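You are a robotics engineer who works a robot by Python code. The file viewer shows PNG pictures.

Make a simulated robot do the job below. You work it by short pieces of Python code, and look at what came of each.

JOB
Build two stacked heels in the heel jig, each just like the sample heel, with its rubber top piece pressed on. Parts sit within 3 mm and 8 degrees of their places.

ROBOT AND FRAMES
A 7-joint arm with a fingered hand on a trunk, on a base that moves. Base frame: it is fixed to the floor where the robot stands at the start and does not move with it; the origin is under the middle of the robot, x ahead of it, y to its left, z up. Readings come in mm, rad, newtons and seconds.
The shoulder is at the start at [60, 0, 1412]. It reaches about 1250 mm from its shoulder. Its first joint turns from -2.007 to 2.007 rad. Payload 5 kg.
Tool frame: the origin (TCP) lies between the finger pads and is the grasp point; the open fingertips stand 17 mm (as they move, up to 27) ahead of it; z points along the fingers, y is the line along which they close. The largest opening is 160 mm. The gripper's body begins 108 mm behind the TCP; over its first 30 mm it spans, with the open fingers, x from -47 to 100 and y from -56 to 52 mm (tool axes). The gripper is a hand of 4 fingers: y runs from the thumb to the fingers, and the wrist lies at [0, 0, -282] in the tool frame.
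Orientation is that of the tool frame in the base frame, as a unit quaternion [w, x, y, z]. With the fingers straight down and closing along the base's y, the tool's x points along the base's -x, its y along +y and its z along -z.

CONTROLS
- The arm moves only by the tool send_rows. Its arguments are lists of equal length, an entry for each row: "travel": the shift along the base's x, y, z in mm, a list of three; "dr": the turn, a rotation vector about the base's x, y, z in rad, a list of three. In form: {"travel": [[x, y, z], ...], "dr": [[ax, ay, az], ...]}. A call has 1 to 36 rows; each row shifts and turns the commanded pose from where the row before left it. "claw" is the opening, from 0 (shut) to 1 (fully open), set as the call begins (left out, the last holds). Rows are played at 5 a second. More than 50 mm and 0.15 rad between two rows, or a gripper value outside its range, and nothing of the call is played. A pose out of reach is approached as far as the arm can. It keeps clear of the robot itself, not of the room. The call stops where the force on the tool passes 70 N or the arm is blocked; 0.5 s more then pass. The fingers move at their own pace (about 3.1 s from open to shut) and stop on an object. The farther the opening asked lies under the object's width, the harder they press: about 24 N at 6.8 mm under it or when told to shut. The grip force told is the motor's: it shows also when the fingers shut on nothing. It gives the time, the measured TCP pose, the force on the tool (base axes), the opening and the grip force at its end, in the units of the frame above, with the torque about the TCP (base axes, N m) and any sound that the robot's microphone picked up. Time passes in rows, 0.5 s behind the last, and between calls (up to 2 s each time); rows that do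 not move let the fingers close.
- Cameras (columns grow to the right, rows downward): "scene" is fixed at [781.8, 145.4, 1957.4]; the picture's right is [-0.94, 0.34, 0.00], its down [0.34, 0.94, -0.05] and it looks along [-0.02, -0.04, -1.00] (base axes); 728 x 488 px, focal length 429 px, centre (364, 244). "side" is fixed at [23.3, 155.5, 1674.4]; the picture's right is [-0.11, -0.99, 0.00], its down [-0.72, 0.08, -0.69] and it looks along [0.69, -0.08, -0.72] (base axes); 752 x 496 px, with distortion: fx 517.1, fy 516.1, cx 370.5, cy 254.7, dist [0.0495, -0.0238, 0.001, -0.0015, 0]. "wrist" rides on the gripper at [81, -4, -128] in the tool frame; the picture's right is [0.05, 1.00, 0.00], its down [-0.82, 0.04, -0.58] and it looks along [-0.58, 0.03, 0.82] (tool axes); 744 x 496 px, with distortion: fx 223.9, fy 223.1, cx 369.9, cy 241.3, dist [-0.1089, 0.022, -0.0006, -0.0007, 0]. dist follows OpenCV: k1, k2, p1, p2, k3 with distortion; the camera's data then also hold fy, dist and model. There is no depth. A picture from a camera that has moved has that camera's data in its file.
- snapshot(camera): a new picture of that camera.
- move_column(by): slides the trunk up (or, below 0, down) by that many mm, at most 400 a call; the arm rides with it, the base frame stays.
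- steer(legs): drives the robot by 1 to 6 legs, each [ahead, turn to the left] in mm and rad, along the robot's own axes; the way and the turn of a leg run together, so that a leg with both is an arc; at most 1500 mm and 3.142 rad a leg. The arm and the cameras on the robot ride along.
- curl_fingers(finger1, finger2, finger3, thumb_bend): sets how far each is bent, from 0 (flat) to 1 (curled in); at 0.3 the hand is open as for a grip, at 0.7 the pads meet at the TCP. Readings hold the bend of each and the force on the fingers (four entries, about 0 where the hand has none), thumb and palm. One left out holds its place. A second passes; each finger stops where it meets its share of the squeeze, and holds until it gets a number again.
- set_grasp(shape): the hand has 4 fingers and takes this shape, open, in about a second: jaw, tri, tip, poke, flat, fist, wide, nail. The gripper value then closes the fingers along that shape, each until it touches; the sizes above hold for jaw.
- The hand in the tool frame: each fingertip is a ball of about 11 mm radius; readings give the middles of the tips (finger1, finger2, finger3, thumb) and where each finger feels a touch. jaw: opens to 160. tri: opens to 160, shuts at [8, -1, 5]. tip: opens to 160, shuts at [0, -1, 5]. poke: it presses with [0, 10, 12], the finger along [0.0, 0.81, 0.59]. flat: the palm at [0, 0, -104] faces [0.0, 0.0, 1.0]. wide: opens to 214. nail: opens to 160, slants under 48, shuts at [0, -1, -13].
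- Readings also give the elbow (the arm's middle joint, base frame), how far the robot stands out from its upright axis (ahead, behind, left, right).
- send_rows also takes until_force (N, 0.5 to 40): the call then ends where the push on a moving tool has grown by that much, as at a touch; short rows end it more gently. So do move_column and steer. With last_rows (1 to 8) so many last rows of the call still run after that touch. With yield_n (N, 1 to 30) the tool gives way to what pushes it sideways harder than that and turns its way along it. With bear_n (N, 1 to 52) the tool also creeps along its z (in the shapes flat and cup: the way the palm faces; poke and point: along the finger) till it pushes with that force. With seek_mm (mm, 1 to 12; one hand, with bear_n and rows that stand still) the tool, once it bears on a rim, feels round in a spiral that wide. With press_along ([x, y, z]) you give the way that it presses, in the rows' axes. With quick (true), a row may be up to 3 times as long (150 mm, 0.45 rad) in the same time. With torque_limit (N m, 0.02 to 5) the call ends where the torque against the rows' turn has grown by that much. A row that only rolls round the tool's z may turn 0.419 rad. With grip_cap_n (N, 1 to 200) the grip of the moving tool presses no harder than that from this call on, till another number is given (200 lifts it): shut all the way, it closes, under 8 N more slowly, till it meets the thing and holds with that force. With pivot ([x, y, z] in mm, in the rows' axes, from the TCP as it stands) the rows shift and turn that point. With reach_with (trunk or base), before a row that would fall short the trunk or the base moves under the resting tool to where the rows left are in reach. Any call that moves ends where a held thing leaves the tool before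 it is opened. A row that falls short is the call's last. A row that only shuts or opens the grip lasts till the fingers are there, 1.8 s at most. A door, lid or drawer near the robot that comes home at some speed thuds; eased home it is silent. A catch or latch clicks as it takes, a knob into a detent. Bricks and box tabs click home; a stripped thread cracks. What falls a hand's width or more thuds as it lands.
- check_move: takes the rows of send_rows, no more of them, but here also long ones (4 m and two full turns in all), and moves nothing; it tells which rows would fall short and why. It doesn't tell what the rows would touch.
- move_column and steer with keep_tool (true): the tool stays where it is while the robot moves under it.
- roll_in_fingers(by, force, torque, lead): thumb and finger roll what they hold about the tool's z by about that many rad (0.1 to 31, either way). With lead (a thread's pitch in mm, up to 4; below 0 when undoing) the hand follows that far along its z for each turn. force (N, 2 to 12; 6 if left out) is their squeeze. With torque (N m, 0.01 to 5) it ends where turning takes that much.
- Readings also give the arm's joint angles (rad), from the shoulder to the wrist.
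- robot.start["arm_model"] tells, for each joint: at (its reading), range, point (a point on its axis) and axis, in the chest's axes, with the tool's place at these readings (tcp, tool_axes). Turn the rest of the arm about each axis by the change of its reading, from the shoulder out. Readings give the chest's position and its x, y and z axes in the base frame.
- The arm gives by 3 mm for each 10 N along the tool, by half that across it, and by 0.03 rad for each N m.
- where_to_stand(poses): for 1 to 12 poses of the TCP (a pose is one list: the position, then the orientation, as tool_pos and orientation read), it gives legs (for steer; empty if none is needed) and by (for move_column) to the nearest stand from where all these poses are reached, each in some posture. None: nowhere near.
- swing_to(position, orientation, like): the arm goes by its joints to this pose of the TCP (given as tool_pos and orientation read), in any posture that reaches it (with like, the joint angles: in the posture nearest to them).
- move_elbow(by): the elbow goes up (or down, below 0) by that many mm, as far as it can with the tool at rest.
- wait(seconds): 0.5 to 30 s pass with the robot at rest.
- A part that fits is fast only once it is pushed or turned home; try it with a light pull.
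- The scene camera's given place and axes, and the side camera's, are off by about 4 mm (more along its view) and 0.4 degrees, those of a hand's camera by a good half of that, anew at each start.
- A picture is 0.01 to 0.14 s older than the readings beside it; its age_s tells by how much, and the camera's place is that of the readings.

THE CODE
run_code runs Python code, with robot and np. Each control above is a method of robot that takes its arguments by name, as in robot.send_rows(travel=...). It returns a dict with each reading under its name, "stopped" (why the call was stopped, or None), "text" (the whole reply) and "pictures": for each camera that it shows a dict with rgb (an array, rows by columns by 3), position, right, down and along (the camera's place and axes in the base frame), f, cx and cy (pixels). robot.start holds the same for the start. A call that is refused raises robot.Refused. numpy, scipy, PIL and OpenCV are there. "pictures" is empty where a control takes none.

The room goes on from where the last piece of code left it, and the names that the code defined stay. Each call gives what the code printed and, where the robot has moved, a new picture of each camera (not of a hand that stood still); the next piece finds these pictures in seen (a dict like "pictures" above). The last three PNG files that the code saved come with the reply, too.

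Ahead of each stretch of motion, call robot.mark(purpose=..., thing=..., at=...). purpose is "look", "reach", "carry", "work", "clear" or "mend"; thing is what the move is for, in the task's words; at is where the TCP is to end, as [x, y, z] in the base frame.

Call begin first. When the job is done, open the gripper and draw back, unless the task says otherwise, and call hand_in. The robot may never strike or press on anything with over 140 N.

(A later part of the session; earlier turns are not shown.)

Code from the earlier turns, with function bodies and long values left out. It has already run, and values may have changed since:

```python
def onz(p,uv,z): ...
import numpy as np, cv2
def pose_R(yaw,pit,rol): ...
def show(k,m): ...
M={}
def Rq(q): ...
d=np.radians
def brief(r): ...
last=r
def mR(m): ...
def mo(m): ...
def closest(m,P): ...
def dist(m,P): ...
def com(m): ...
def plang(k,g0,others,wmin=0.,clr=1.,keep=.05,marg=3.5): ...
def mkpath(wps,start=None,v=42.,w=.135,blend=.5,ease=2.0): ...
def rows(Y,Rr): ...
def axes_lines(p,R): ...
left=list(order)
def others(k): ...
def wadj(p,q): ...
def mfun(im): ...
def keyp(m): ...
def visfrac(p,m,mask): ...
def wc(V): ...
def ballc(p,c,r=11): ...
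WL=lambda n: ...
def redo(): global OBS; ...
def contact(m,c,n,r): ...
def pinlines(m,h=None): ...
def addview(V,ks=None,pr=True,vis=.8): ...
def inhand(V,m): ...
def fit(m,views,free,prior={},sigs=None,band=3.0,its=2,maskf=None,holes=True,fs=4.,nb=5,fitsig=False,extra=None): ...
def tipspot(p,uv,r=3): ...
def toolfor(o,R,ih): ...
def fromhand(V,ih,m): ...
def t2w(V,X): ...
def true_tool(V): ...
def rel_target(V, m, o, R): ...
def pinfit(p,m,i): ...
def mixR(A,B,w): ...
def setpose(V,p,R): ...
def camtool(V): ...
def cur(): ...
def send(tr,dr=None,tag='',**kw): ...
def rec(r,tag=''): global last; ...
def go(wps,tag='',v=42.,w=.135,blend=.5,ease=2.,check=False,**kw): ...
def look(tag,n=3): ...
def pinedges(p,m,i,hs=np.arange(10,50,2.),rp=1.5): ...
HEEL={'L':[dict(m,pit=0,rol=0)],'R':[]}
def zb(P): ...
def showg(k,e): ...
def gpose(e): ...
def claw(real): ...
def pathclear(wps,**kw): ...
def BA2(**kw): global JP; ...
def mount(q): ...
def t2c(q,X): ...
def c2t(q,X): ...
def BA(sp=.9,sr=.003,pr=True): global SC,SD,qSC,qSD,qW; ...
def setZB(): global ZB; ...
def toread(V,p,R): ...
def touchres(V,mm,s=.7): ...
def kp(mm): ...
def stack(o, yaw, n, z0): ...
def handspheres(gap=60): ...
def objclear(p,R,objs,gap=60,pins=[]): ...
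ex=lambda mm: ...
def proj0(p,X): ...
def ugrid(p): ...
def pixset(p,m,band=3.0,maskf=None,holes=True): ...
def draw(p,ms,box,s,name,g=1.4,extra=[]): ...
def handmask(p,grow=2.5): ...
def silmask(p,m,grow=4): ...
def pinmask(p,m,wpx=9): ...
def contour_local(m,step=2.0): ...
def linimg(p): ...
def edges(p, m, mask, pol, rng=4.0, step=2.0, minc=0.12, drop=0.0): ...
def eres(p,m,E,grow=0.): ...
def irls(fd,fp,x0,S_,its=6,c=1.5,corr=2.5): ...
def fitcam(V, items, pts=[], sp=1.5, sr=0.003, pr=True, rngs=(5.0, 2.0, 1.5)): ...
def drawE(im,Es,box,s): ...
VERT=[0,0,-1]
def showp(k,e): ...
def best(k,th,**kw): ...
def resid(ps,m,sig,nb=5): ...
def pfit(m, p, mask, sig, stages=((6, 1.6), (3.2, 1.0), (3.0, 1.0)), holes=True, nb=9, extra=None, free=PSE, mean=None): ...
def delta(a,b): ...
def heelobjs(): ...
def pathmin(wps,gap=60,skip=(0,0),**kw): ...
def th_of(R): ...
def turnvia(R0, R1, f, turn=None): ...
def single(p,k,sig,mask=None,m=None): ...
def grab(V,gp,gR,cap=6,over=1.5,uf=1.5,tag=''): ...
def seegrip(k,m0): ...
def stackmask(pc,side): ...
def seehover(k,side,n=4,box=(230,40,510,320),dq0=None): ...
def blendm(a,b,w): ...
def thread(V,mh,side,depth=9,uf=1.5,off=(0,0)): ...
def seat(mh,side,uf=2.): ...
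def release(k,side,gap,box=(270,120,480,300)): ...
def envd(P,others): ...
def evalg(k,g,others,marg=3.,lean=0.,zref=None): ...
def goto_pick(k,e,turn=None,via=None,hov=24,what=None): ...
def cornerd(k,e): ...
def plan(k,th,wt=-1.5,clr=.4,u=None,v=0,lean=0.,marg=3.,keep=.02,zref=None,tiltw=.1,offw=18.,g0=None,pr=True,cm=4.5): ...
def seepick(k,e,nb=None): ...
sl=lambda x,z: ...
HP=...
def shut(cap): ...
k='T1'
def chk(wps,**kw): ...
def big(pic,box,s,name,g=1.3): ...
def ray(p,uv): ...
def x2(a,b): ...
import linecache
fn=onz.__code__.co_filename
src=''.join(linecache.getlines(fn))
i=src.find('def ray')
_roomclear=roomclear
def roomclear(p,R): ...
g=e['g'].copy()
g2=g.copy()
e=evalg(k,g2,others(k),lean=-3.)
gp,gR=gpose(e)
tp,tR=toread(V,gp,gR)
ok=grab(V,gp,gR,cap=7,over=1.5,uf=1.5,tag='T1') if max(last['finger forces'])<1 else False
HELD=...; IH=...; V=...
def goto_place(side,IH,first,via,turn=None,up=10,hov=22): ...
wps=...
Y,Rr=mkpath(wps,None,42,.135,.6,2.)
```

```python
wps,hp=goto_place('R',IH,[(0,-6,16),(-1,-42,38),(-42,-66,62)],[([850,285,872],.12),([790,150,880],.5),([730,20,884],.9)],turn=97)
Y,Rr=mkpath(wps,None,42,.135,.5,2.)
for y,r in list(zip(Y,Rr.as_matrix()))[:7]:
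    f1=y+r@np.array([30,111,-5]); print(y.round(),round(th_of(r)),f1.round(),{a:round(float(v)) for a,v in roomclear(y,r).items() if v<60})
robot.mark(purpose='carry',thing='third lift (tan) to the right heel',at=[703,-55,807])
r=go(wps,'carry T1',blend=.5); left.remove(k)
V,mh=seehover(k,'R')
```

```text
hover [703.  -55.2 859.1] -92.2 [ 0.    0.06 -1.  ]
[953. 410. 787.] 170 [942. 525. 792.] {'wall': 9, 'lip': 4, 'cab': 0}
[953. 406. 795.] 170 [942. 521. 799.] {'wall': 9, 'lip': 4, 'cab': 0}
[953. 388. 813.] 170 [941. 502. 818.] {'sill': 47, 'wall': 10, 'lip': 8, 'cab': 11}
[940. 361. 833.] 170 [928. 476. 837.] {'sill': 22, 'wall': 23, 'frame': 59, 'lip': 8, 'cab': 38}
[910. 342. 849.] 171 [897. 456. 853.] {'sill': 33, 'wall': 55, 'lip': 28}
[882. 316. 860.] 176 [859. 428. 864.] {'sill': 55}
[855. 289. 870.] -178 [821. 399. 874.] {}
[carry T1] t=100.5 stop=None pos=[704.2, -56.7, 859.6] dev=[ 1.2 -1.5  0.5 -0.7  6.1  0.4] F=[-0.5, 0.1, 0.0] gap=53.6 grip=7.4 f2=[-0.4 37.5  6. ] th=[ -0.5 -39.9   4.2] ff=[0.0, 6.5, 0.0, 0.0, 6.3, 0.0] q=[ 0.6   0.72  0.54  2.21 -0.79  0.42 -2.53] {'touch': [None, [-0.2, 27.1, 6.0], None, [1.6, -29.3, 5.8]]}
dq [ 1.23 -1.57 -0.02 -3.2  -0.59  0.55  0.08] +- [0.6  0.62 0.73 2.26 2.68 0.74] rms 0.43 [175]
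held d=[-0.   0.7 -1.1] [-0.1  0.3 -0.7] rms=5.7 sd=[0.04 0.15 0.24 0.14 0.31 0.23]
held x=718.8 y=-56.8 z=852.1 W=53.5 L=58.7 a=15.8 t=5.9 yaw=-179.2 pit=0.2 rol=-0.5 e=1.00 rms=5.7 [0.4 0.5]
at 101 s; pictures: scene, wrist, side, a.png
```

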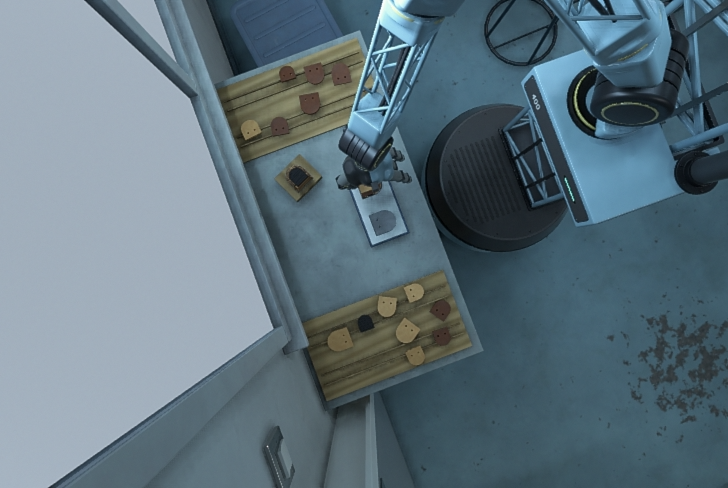

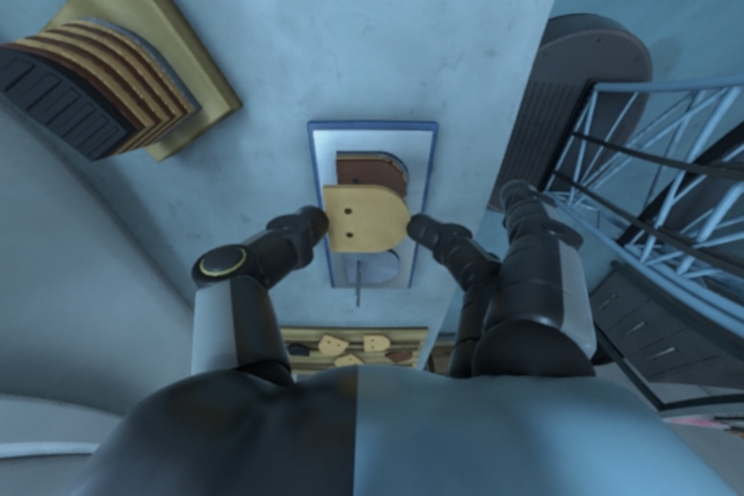

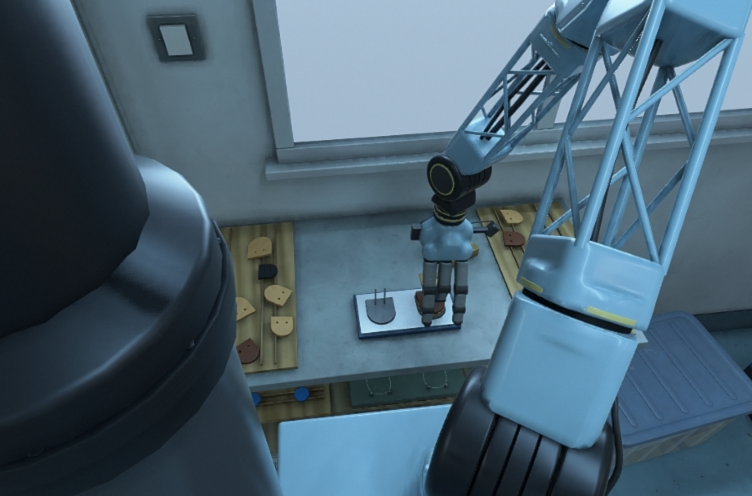

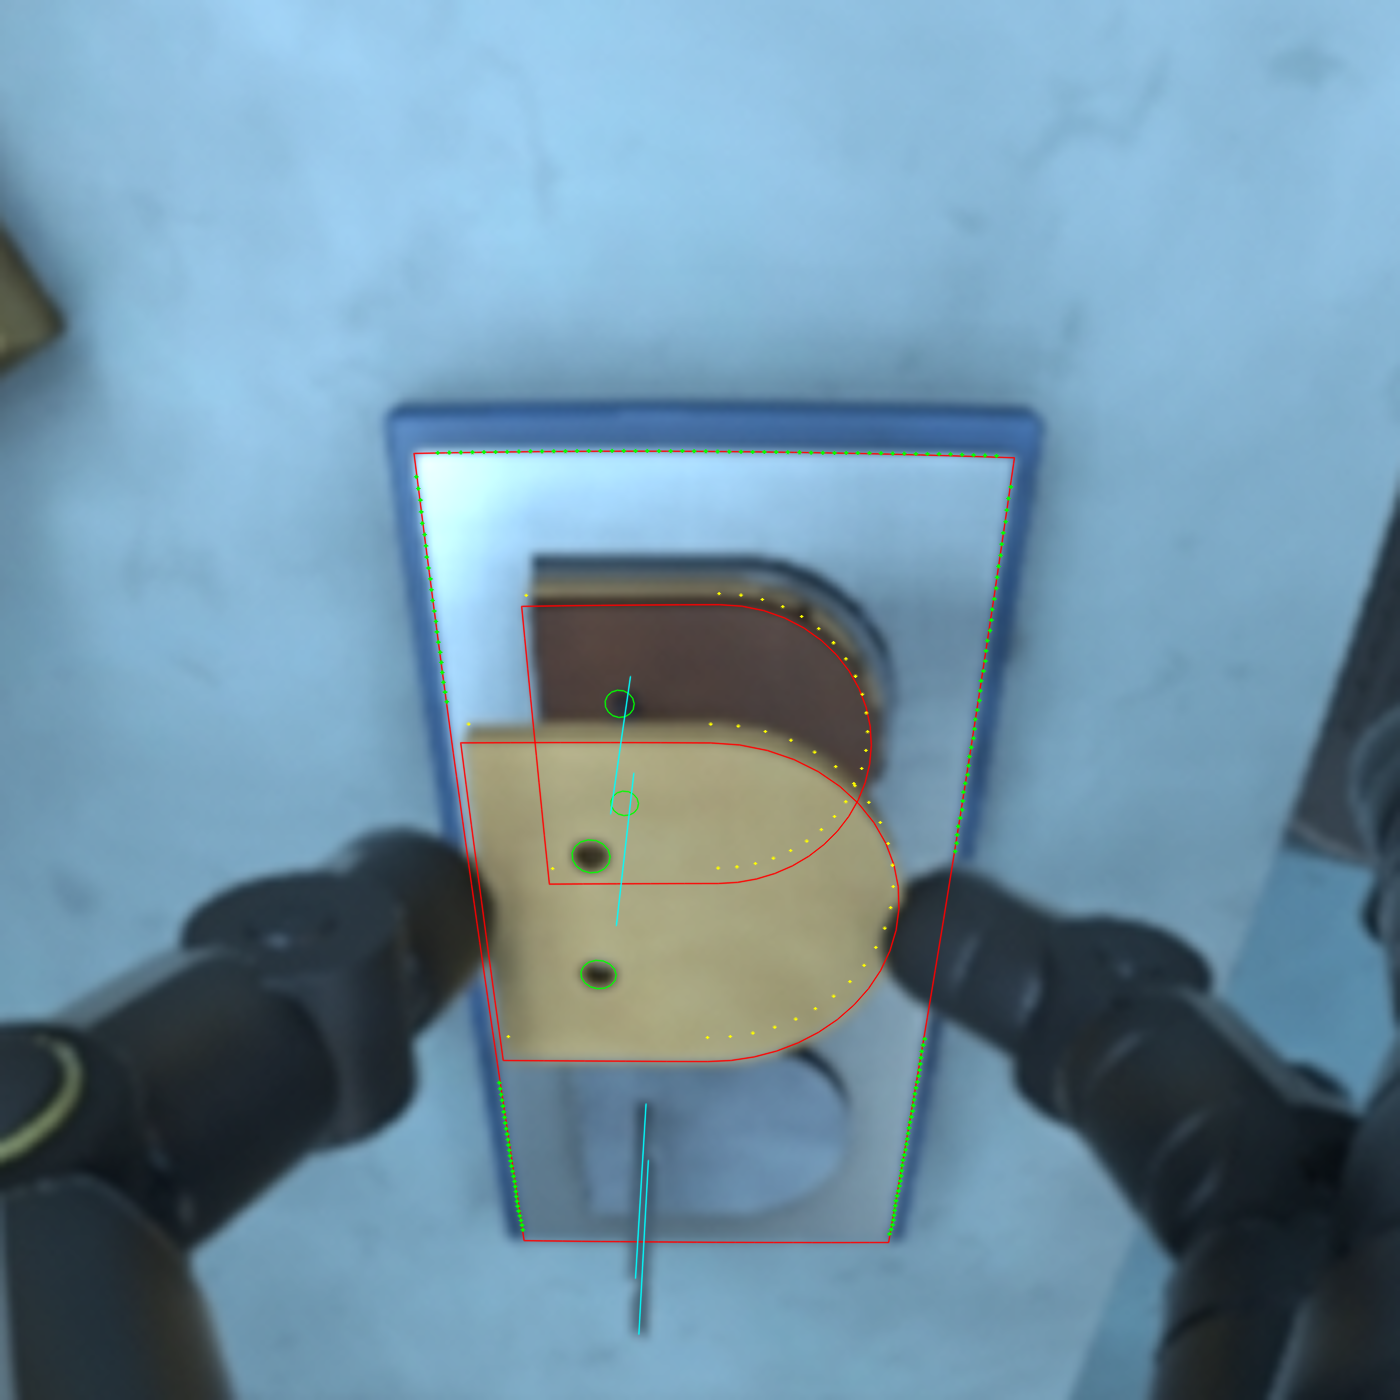

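```python
def do_thread(k,side,V,mh,depth=12,w=.5,off=(0,0)):
    global IH,HELD
    mh=blendm(fromhand(V,IH,HELD),mh,w); show('use',mh)
    r=thread(V,mh,side,depth=depth,off=off)
    IH=inhand(V,mh); HELD=mh
    V,mh=seehover(k,side,dq0=V['dq']); return V,mh,r
V,mh,r=do_thread(k,'R',V,mh)
```

```text
use x=718.8 y=-57.2 z=852.7 W=53.5 L=58.7 a=15.8 t=5.9 yaw=-179.1 pit=-0.0 rol=-0.1 e=1.00 rms=2.3 [0.4 0.5]
   corr [-1.6  2.1 -7.4] [-0.1 -0.   0. ]
[thread] t=102.8 stop=None pos=[702.0, -53.8, 836.4] dev=[ 0.2 -0.3 -1.   2.   2.9 -1.1] F=[0.0, 0.6, -0.6] gap=53.6 grip=7.1 f2=[-0.4 37.5  6. ] th=[ -0.5 -39.9   4.2] ff=[0.1, 6.5, 0.0, 0.1, 6.3, 0.1] q=[ 0.56  0.75  0.49  2.21 -0.83  0.37 -2.49] {'touch': [None, [-0.9, 27.5, 5.3], None, [0.4, -29.7, 5.3]]}
   bottom is 12.3 below the pin tips
dq [ 0.83 -0.84  0.54 -2.68 -0.26  0.55  0.07] +- [0.55 0.55 0.61 2.16 2.7  0.67] rms 0.47 [200]
held d=[-0.1 -0.3  0.6] [-0.6  1.  -0.3] rms=4.2 sd=[0.06 0.16 0.26 0.19 0.35 0.26]
held x=717.0 y=-54.3 z=831.7 W=53.5 L=58.7 a=15.8 t=5.9 yaw=-179.8 pit=0.9 rol=-0.4 e=1.00 rms=4.2 [0.4 0.5]
at 103 s; pictures: scene, wrist, side, a.png
```

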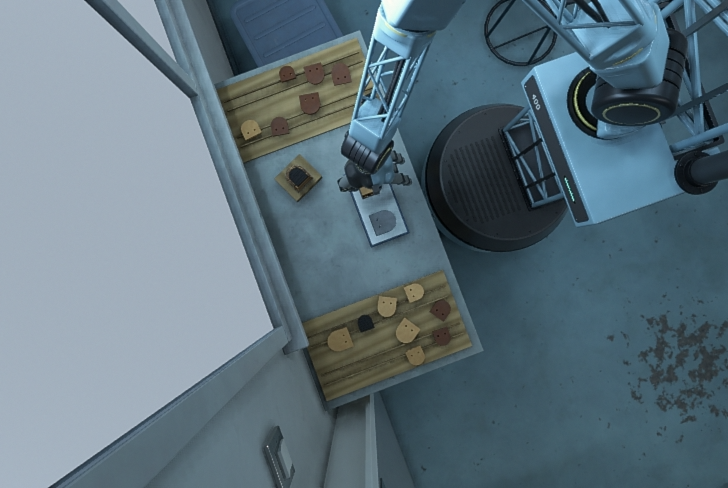

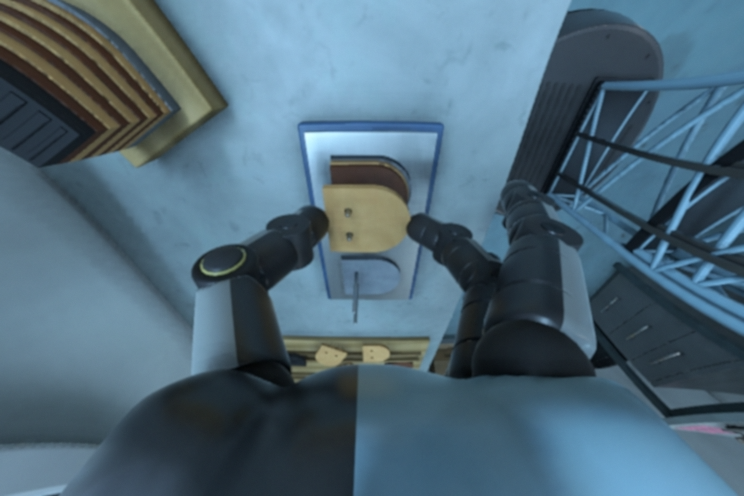

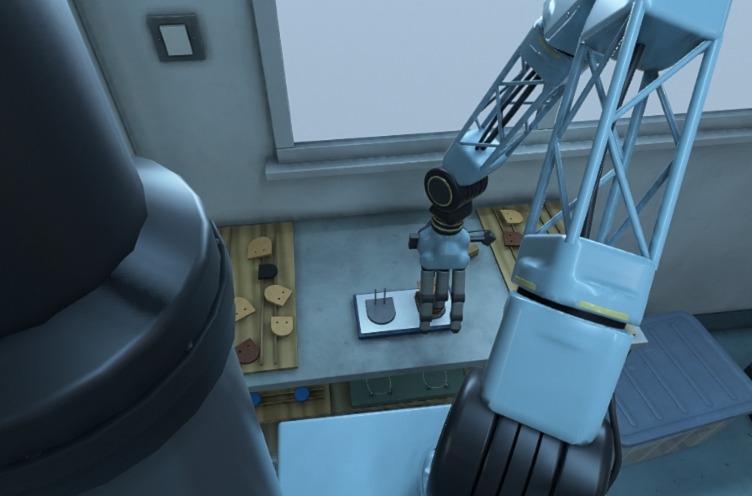

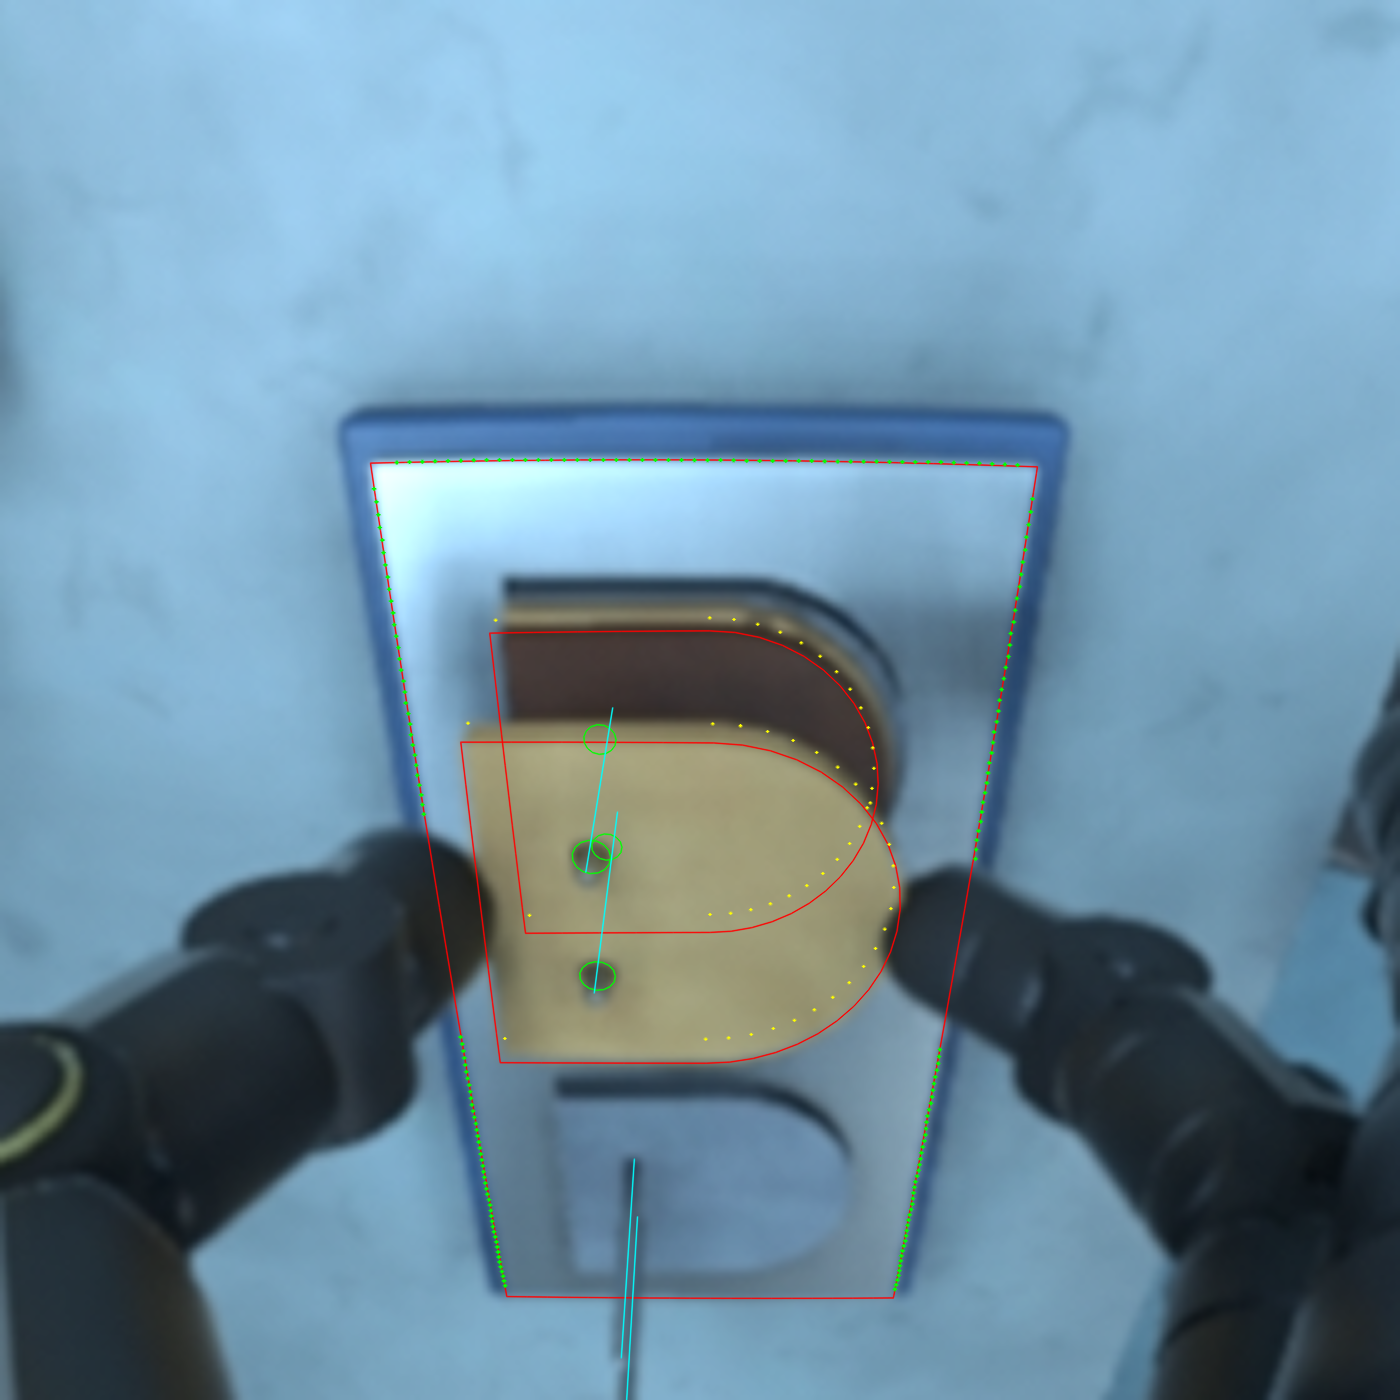

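```python
def do_seat(k,side,V,mh,gap):
    mh=blendm(fromhand(V,IH,HELD),mh,.5); rest=seat(mh,side)
    if rest<3.: return release(k,side,gap)
    print('NOT RELEASED')
out=do_seat(k,'R',V,mh,72)
```

```text
[seat] t=105.0 stop=stopped in row 9: the force on the tool changed by as much a pos=[703.9, -55.2, 809.0] dev=[ 1.7 -1.9 -0.  -1.4  1.4 -0.3] F=[-0.6, 0.6, 0.0] gap=52.9 grip=6.3 f2=[-0.4 37.5  6. ] th=[ -0.5 -39.9   4.2] ff=[0.0, 7.1, 0.0, 0.0, 6.1, 0.1] q=[ 0.51  0.8   0.43  2.19 -0.88  0.32 -2.45] {'touch': [None, [0.2, 29.6, 7.1], None, [0.4, -29.9, 6.3]]}
   2.3 over the seat
[open] t=106.7 stop=None pos=[704.0, -55.1, 808.8] dev=[ 1.3 -1.3 -0.2  1.8  0.9 -0.2] F=[0.0, 0.2, -0.1] gap=67.7 grip=0.1 f2=[-0.7 44.   5.7] th=[ -0.2 -45.7   3.9] ff=[0.1, 0.0, 0.0, 0.1, 0.1, 0.0] q=[ 0.51  0.8   0.43  2.19 -0.88  0.32 -2.45] {'mean force': [0.0, 0.2, 0.47]}
dq [ 0.99 -0.85  0.35 -2.86 -1.31  0.69  0.09] +- [0.47 0.48 0.48 2.02 2.65 0.63] rms 0.42 [206]
placed d=[0.5 0.4 0.8] [ 0.6 -0.5  0.2] rms=3.2 sd=[0.06 0.16 0.29 0.24 0.41 0.27]
at 107 s; pictures: scene, wrist, side, a.png
```

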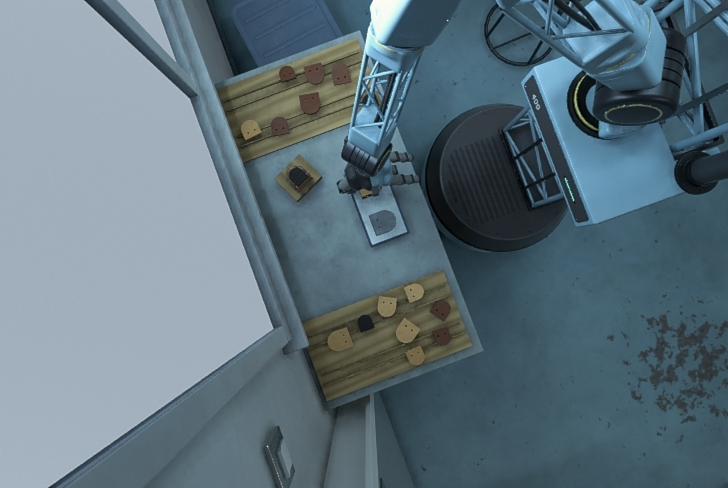

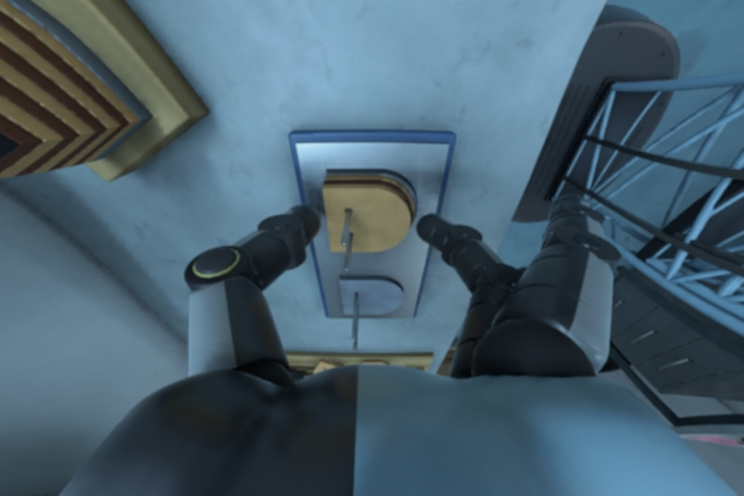

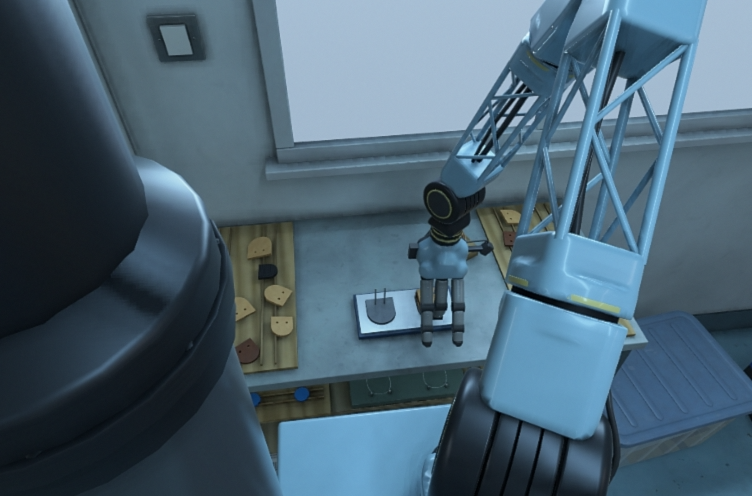

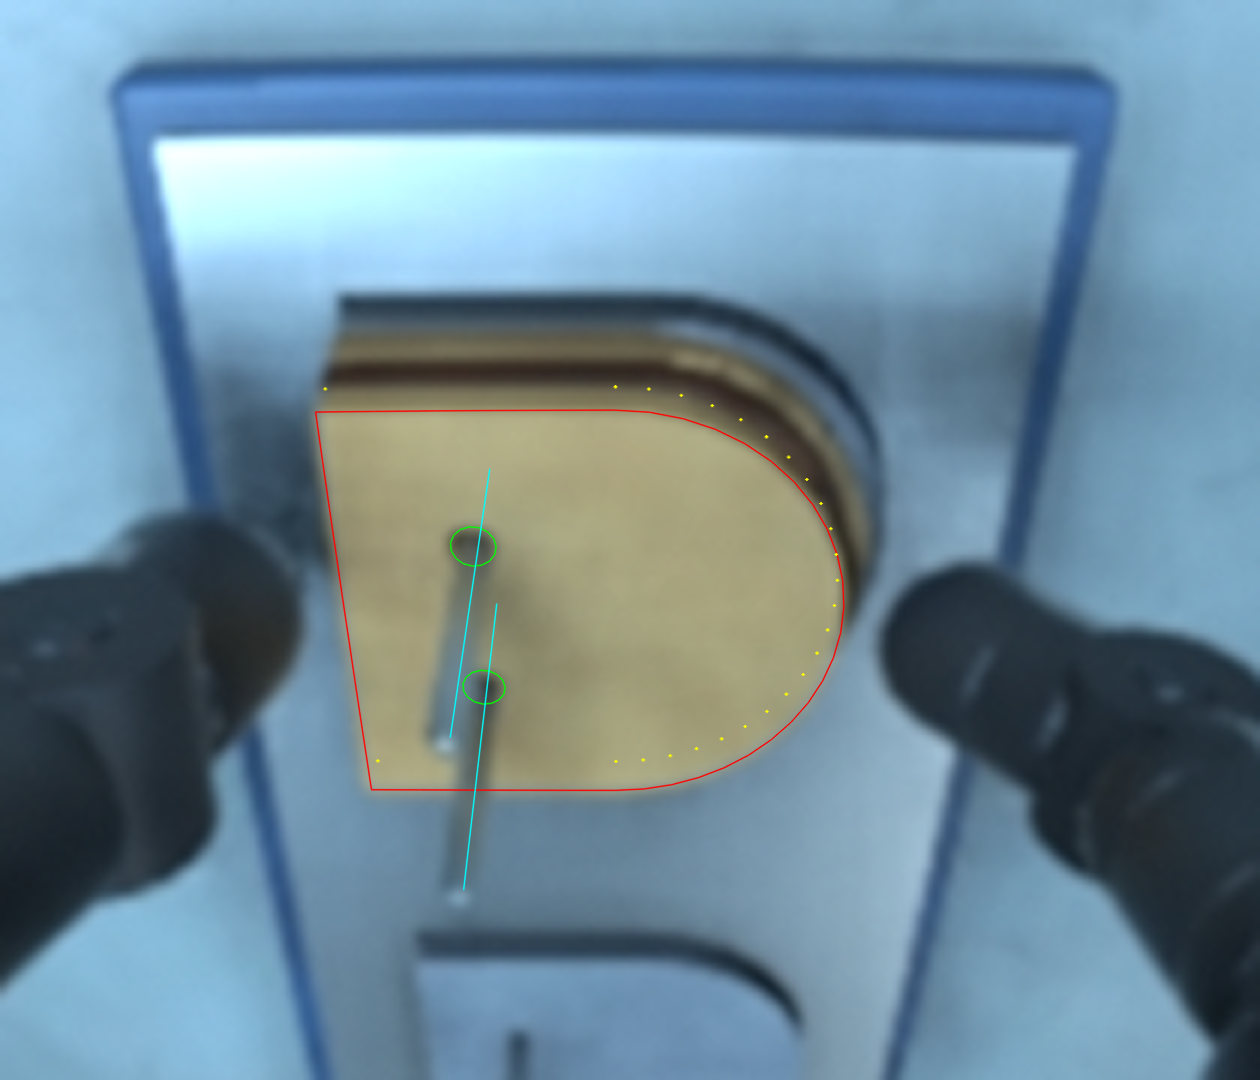

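```python
HEEL['R'][0]['x']=717.7; HEEL['L'][0]['x']=716.9
k='T2'
for v in(-6,0,6):
  for zr in (None,VERT):
    e=plan(k,271,v=v,zref=zr); gp,gR=gpose(e); print('    ',gp.round(1),gR[:,2].round(2))
```

```text
T2 cost 12.4 th -96 jig 85 uvw [ 9.  -1.6  3.2] dir [-186.   -0.] ang [14. 23.] w [2.1 4.1] off 1 gap 62.9 {'board': 0.0, 'rail': 0.1} {'sill': 15, 'wall': 13}
     [924.3 318.5 789.2] [ 0.01 -0.2  -0.98]
T2 cost 9.3 th -98 jig 82 uvw [ 8.9 -4.   2.6] dir [-189.    0.] ang [14. 19.] w [1.8 3.2] off 3 gap 62.7 {'board': 0.1, 'rail': 0.1, 'RubL': 2.0} {'sill': 6, 'wall': 15}
     [923.8 314.7 789.2] [ 0.04 -0.01 -1.  ]
T2 cost 7.7 th -89 jig 91 uvw [9.2 2.5 2.7] dir [-180.    0.] ang [12. 17.] w [2. 3.] off 3 gap 63.3 {'board': -0.0, 'rail': 0.3} {'sill': 23, 'wall': 13}
     [924.8 323.  787.7] [ 0.   -0.2  -0.98]
T2 cost 3.9 th -89 jig 91 uvw [8.7 1.4 1.9] dir [-179.    1.] ang [ 8. 11.] w [1.4 1.9] off 2 gap 63.7 {'board': -0.0, 'rail': 0.4, 'RubL': 1.7} {'sill': 12, 'wall': 12}
     [925.  320.9 787.2] [-0.01 -0.   -1.  ]
T2 cost 8.2 th -90 jig 91 uvw [11.5  2.1  2.7] dir [-180.    0.] ang [12. 18.] w [2.  3.1] off 2 gap 63.3 {'board': 0.0, 'rail': 0.2} {'sill': 23, 'wall': 13}
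     [924.8 322.7 787.8] [ 0.   -0.2  -0.98]
T2 cost 4.1 th -89 jig 91 uvw [13.8  1.7  1.8] dir [-180.    1.] ang [ 9. 11.] w [1.4 1.9] off 2 gap 63.7 {'board': -0.1, 'rail': 0.4, 'RubL': 1.8} {'sill': 12, 'wall': 12}
     [925.  321.1 787.1] [-0.01 -0.   -1.  ]
at 107 s; pictures: none, as the robot has not moved
```

```python
ZR=[0,-.07,-1]; e=plan(k,271,v=1,zref=ZR); gp,gR=gpose(e); p,R=cur()
wps=[(np.r_[p[:2],864],R),(np.array([745,90,878.]),turnvia(R,gR,.4)),(np.array([830,280,868.]),turnvia(R,gR,.9)),(gp+[-22,4,56],gR),(gp-gR[:,2]*24,gR)]
c=pathmin(wps,gap=72,blend=.7); chk(wps,blend=.7); print(c.round().T)
print(roomclear(*wps[-1]))
```

```text
T2 cost 5.4 th -89 jig 91 uvw [9.2 1.9 2.2] dir [-180.    1.] ang [10. 14.] w [1.7 2.5] off 2 gap 63.6 {'board': -0.0, 'rail': 0.4} {'sill': 10, 'wall': 12}
rows 16 sample 79.0 heels [  7.  11.  22.  34. 199. 211. 212. 211.] 30.0 room 6.0
16 every row is in reach
fingertips at the last pose, as now bent (base frame): [[800.0, 293.0, 829.0], [881.0, 323.0, 806.0], [801.0, 352.0, 823.0], [971.0, 325.0, 808.0]]
[[ 79.  80.  89. 105. 130. 159. 189. 218. 248. 280. 314. 349. 378. 389. 395. 393. 391.]
 [  7.  11.  22.  34.  53.  33.  30.  50.  81. 106. 129. 158. 183. 199. 211. 212. 211.]
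 [199. 195. 188. 179. 168. 156. 144. 130. 114.  98.  82.  66.  46.  35.  20.   7.   6.]]
{'sill': np.float64(5.794373045494638), 'wall': np.float64(12.353023213418169), 'frame': np.float64(43.84626791922686), 'sample': 99, 'lip': np.float64(109.01026676694882), 'cab': np.float64(138.99991184220602)}
at 107 s; pictures: scene, wrist, side
```

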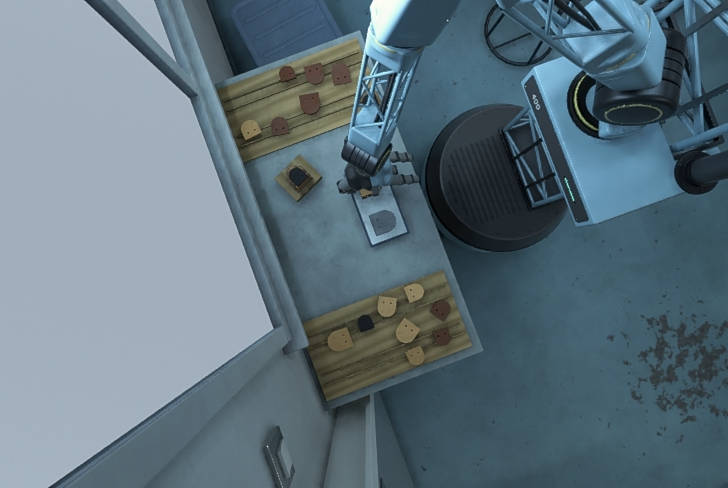

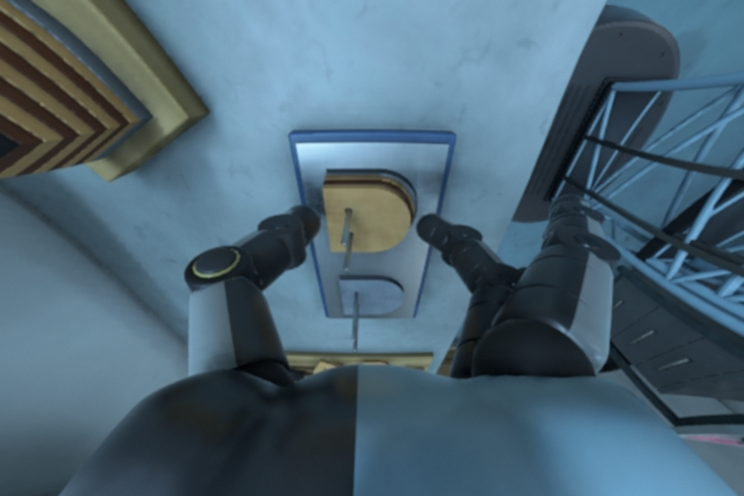

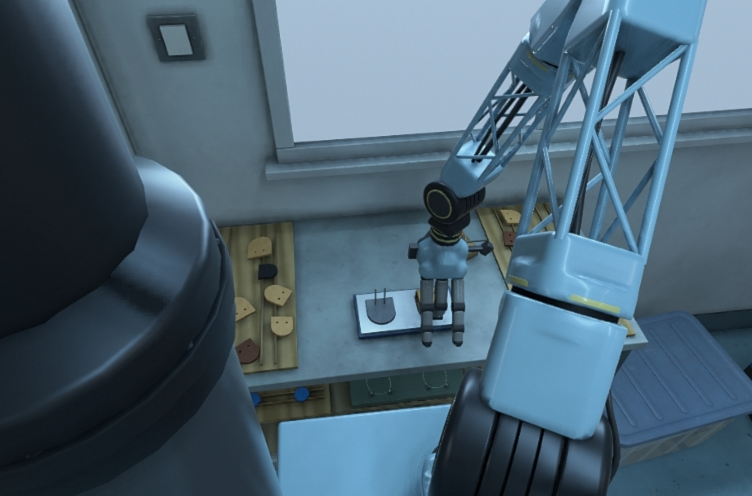

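```python
ZR=[0,-.02,-1]; e=plan(k,271,v=1,zref=ZR); gp,gR=gpose(e); p,R=cur()
wps=[(np.r_[p[:2],864],R),(np.array([745,90,878.]),turnvia(R,gR,.4)),(np.array([830,280,868.]),turnvia(R,gR,.9)),(gp+[-28,4,56],gR),(gp+[-7,2,24],gR)]
c=pathmin(wps,gap=72,blend=.7)
robot.mark(purpose='reach',thing='first lift (tan) for the left heel',at=gp.round().tolist())
r=go(wps,'to T2',blend=.7,claw=claw(e['gap']+7))
V=seepick(k,e); e=plan(k,271,g0=e['g'],zref=ZR)
```

```text
T2 cost 4.4 th -89 jig 91 uvw [9.  1.5 2. ] dir [-179.    1.] ang [ 9. 12.] w [1.5 2.1] off 2 gap 63.7 {'board': -0.0, 'rail': 0.4, 'RubL': 1.8} {'sill': 11, 'wall': 12}
rows 15 sample 79.0 heels [  7.  12.  23.  38. 194. 208. 209. 208.] 32.0 room 5.0
[to T2] t=110.2 stop=None pos=[916.5, 323.9, 813.2] dev=[-1.4  0.8  1.9 -1.1 -3.3  6. ] F=[-1.1, 0.2, 0.1] gap=67.8 grip=0.0 f2=[-0.7 44.   5.7] th=[ -0.2 -45.7   3.9] ff=[0.1, 0.1, 0.1, 0.0, 0.1, 0.1] q=[-0.09  1.12  0.57  1.39 -0.73  0.86 -2.27] {}
T2 d=[-0.1  1.7  0.3] [-0.8 -1.   3.8] rms=2.6 sd=[0.06 0.16 0.38 0.2  0.39 0.3 ]
jig shift [-0.21  0.35 -0.15]
dq [-0.01 -1.76  0.32 -2.04 -0.    1.34] mount [ 0.42  0.93 -0.88]
ZB 768.7 B2 774.7
T2 cost 5.3 th -89 jig 91 uvw [10.   1.7  2.2] dir [-180.    1.] ang [ 9. 14.] w [1.5 2.5] off 2 gap 63.6 {'board': -0.0, 'rail': 0.4} {'sill': 11, 'wall': 12}
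at 110 s; pictures: scene, wrist, side, a.png
```

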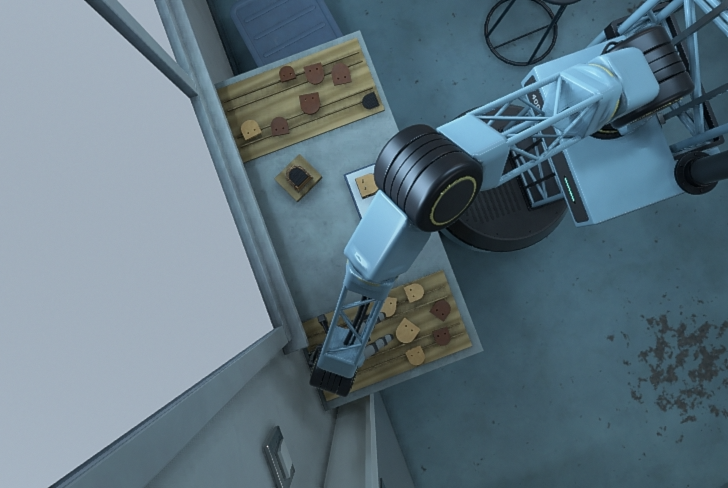

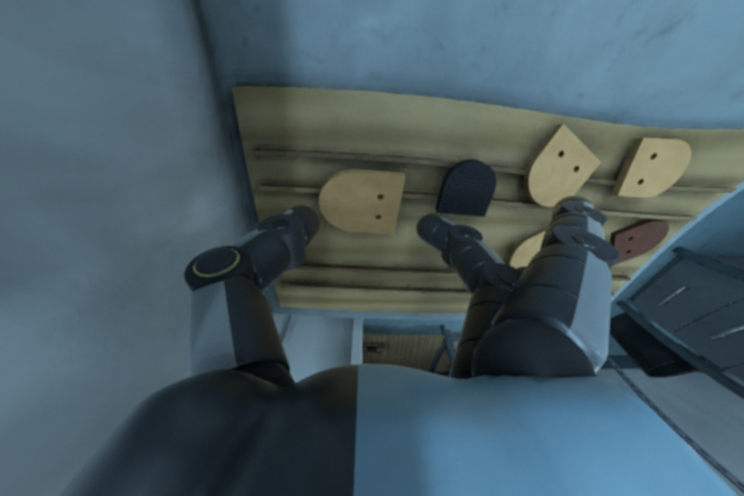

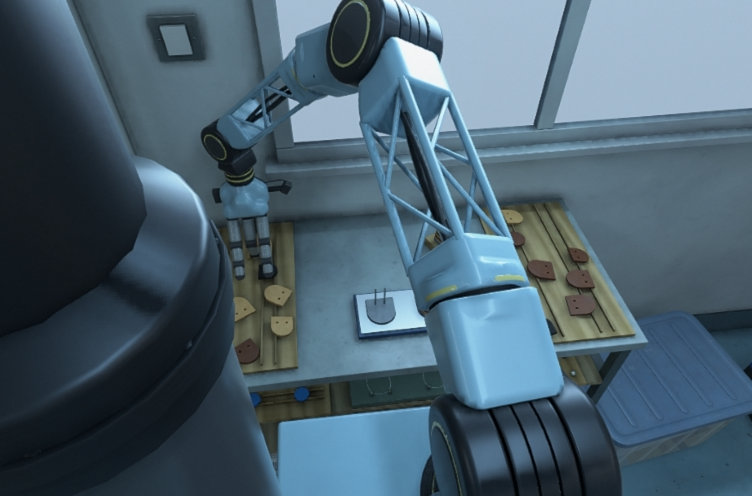

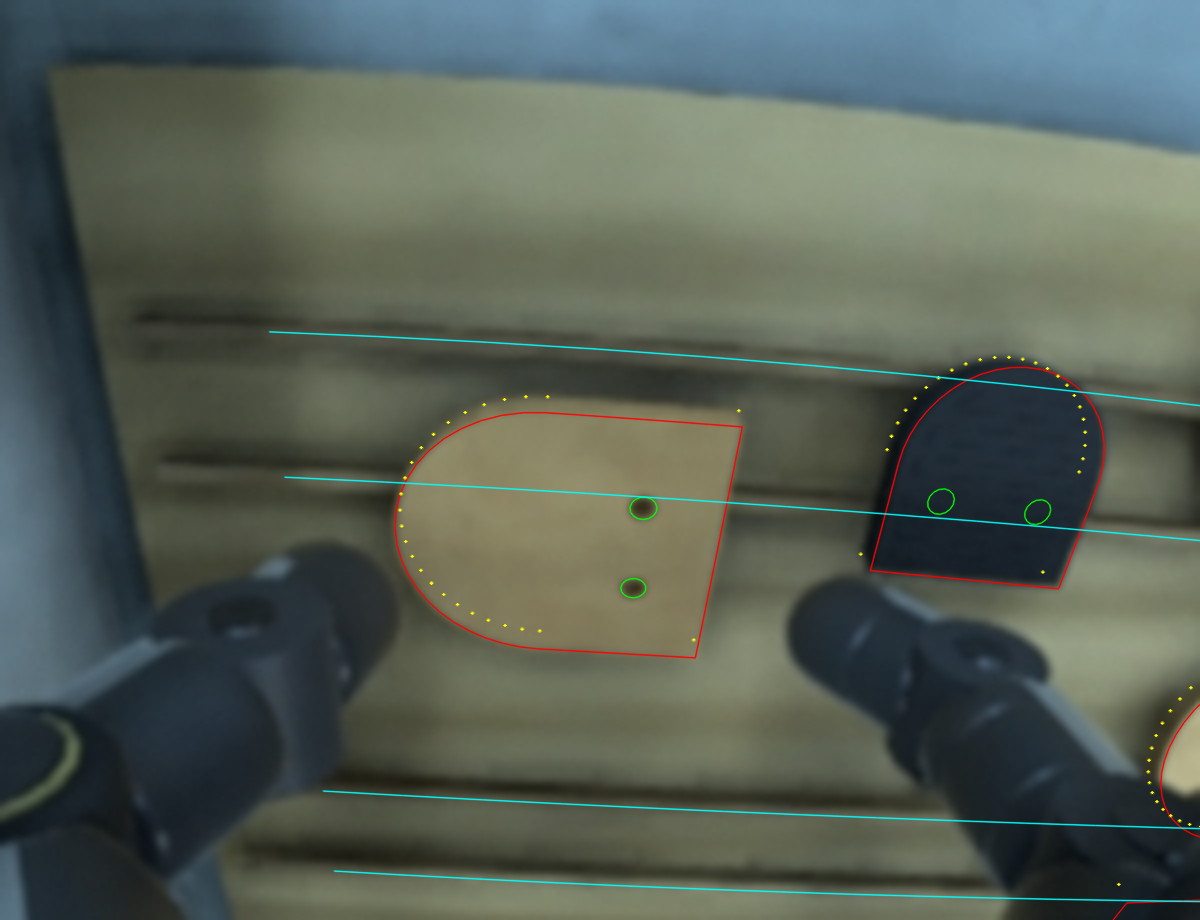

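```python
gp,gR=gpose(e)
ok=grab(V,gp,gR,cap=7,over=1.5,uf=1.5,tag=k)
if ok: V,HELD,IH=seegrip(k,M[k])
```

```text
[down T2] t=112.1 stop=stopped in row 6: the force on the tool changed by as much a pos=[924.8, 323.9, 787.5] dev=[-0.2 -0.1  0.1 -1.8 -1.9  5.2] F=[-0.4, 0.2, 0.8] gap=67.7 grip=0.1 f2=[-0.7 44.   5.7] th=[ -0.2 -45.7   3.9] ff=[0.0, 0.9, 0.0, 0.1, 0.3, 0.0] q=[-0.1   1.17  0.56  1.35 -0.73  0.85 -2.27] {'touch': [None, [-6.5, 44.8, 18.2], None, None]}
   stopped 0.5 mm over the plan
[close] t=112.8 stop=None pos=[925.0, 323.8, 787.7] dev=[ 0.1 -0.2  0.2 -1.3 -1.3  3.6] F=[0.8, 1.1, 0.7] gap=61.0 grip=7.4 f2=[ 0.9 41.   5.6] th=[  0.  -43.2   4.2] ff=[0.1, 2.1, 0.1, 0.0, 1.9, 0.0] q=[-0.1   1.17  0.56  1.35 -0.73  0.84 -2.27] {'mean force': [-0.25, -0.08, 0.95], 'touch': [None, [-2.7, 35.1, 12.1], None, [-1.6, -37.1, 10.6]]}
   touch angles [46, 46]
T2 d=[-0.2  0.  -0.4] [-0.3  0.2 -0.5] rms=2.1 sd=[0.06 0.15 0.29 0.17 0.34 0.28]
   in hand [ 2.03 16.17  7.84] touch in part [array([-19. ,   5.2,  -3.2]), array([53.2,  4.8, -2.2])]
at 113 s; pictures: scene, wrist, side, a.png
```

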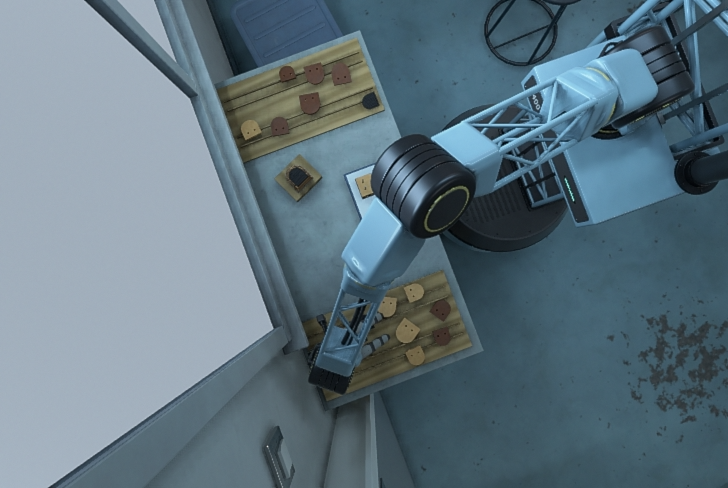

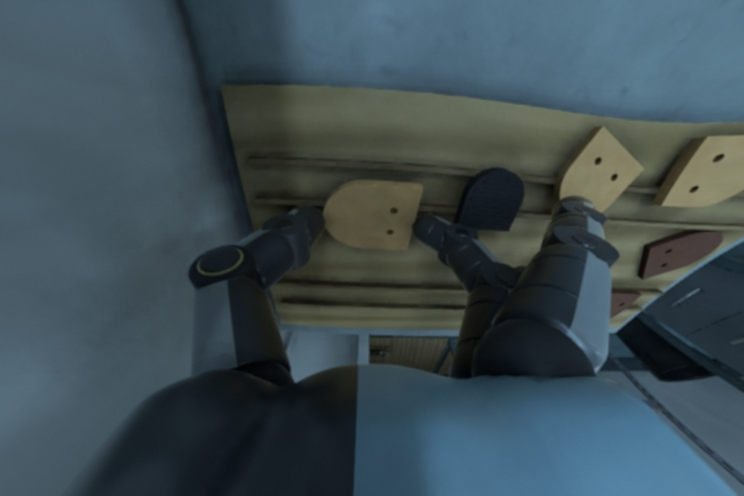

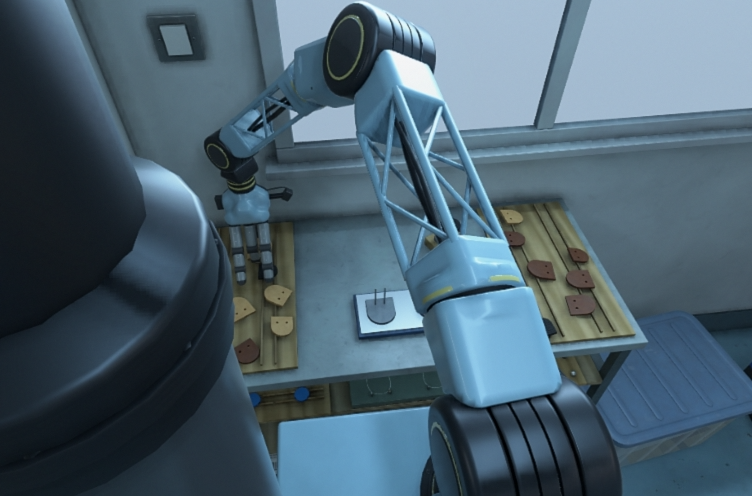

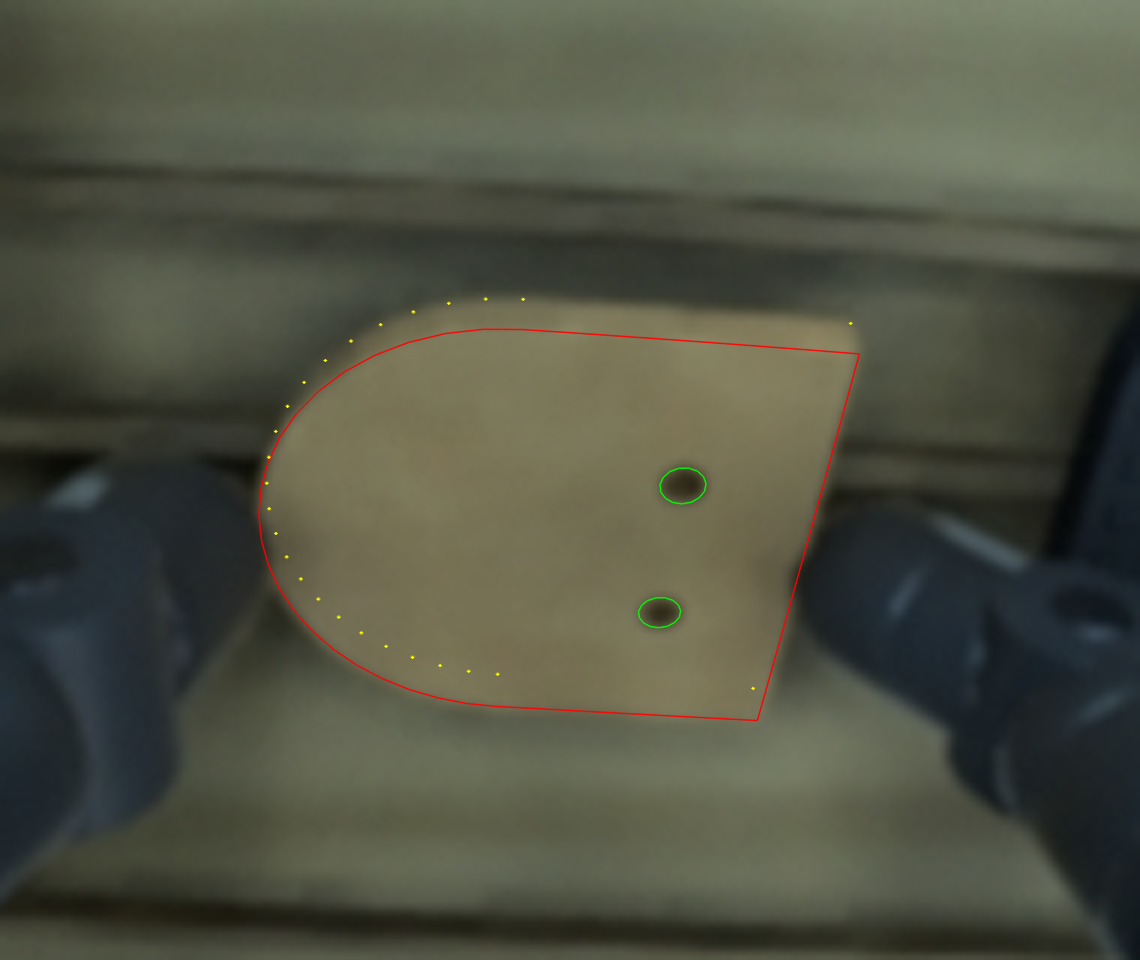

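```python
def rd():
    r=robot.snapshot(camera='wrist'); print({a:r.get(a) for a in('t','tool_pos','force','finger_gap','grip_force','finger forces','touch','fingertips')}); return r
r=rd()
```

```text
{'t': None, 'tool_pos': None, 'force': None, 'finger_gap': None, 'grip_force': None, 'finger forces': None, 'touch': None, 'fingertips': None}
at 113 s; pictures: none, as the robot has not moved
```

```python
shut(7)
```

```text
[close] t=113.5 stop=None pos=[924.9, 323.8, 787.6] dev=[-0.2 -0.3  0.1 -1.9 -1.4  2.1] F=[-0.6, 0.6, 2.0] gap=58.8 grip=6.5 f2=[ 0.1 40.4  6.7] th=[  0.1 -42.7   3.8] ff=[0.4, 6.3, 0.0, 0.0, 6.4, 0.0] q=[-0.1   1.17  0.56  1.35 -0.74  0.84 -2.27] {'mean force': [-0.29, 0.42, 1.08], 'touch': [[28.7, 102.0, 4.1], [0.9, 32.6, 7.7], None, [0.0, -32.4, 8.3]]}
   touch angles [11, 22]
at 114 s; pictures: scene, wrist, side
```

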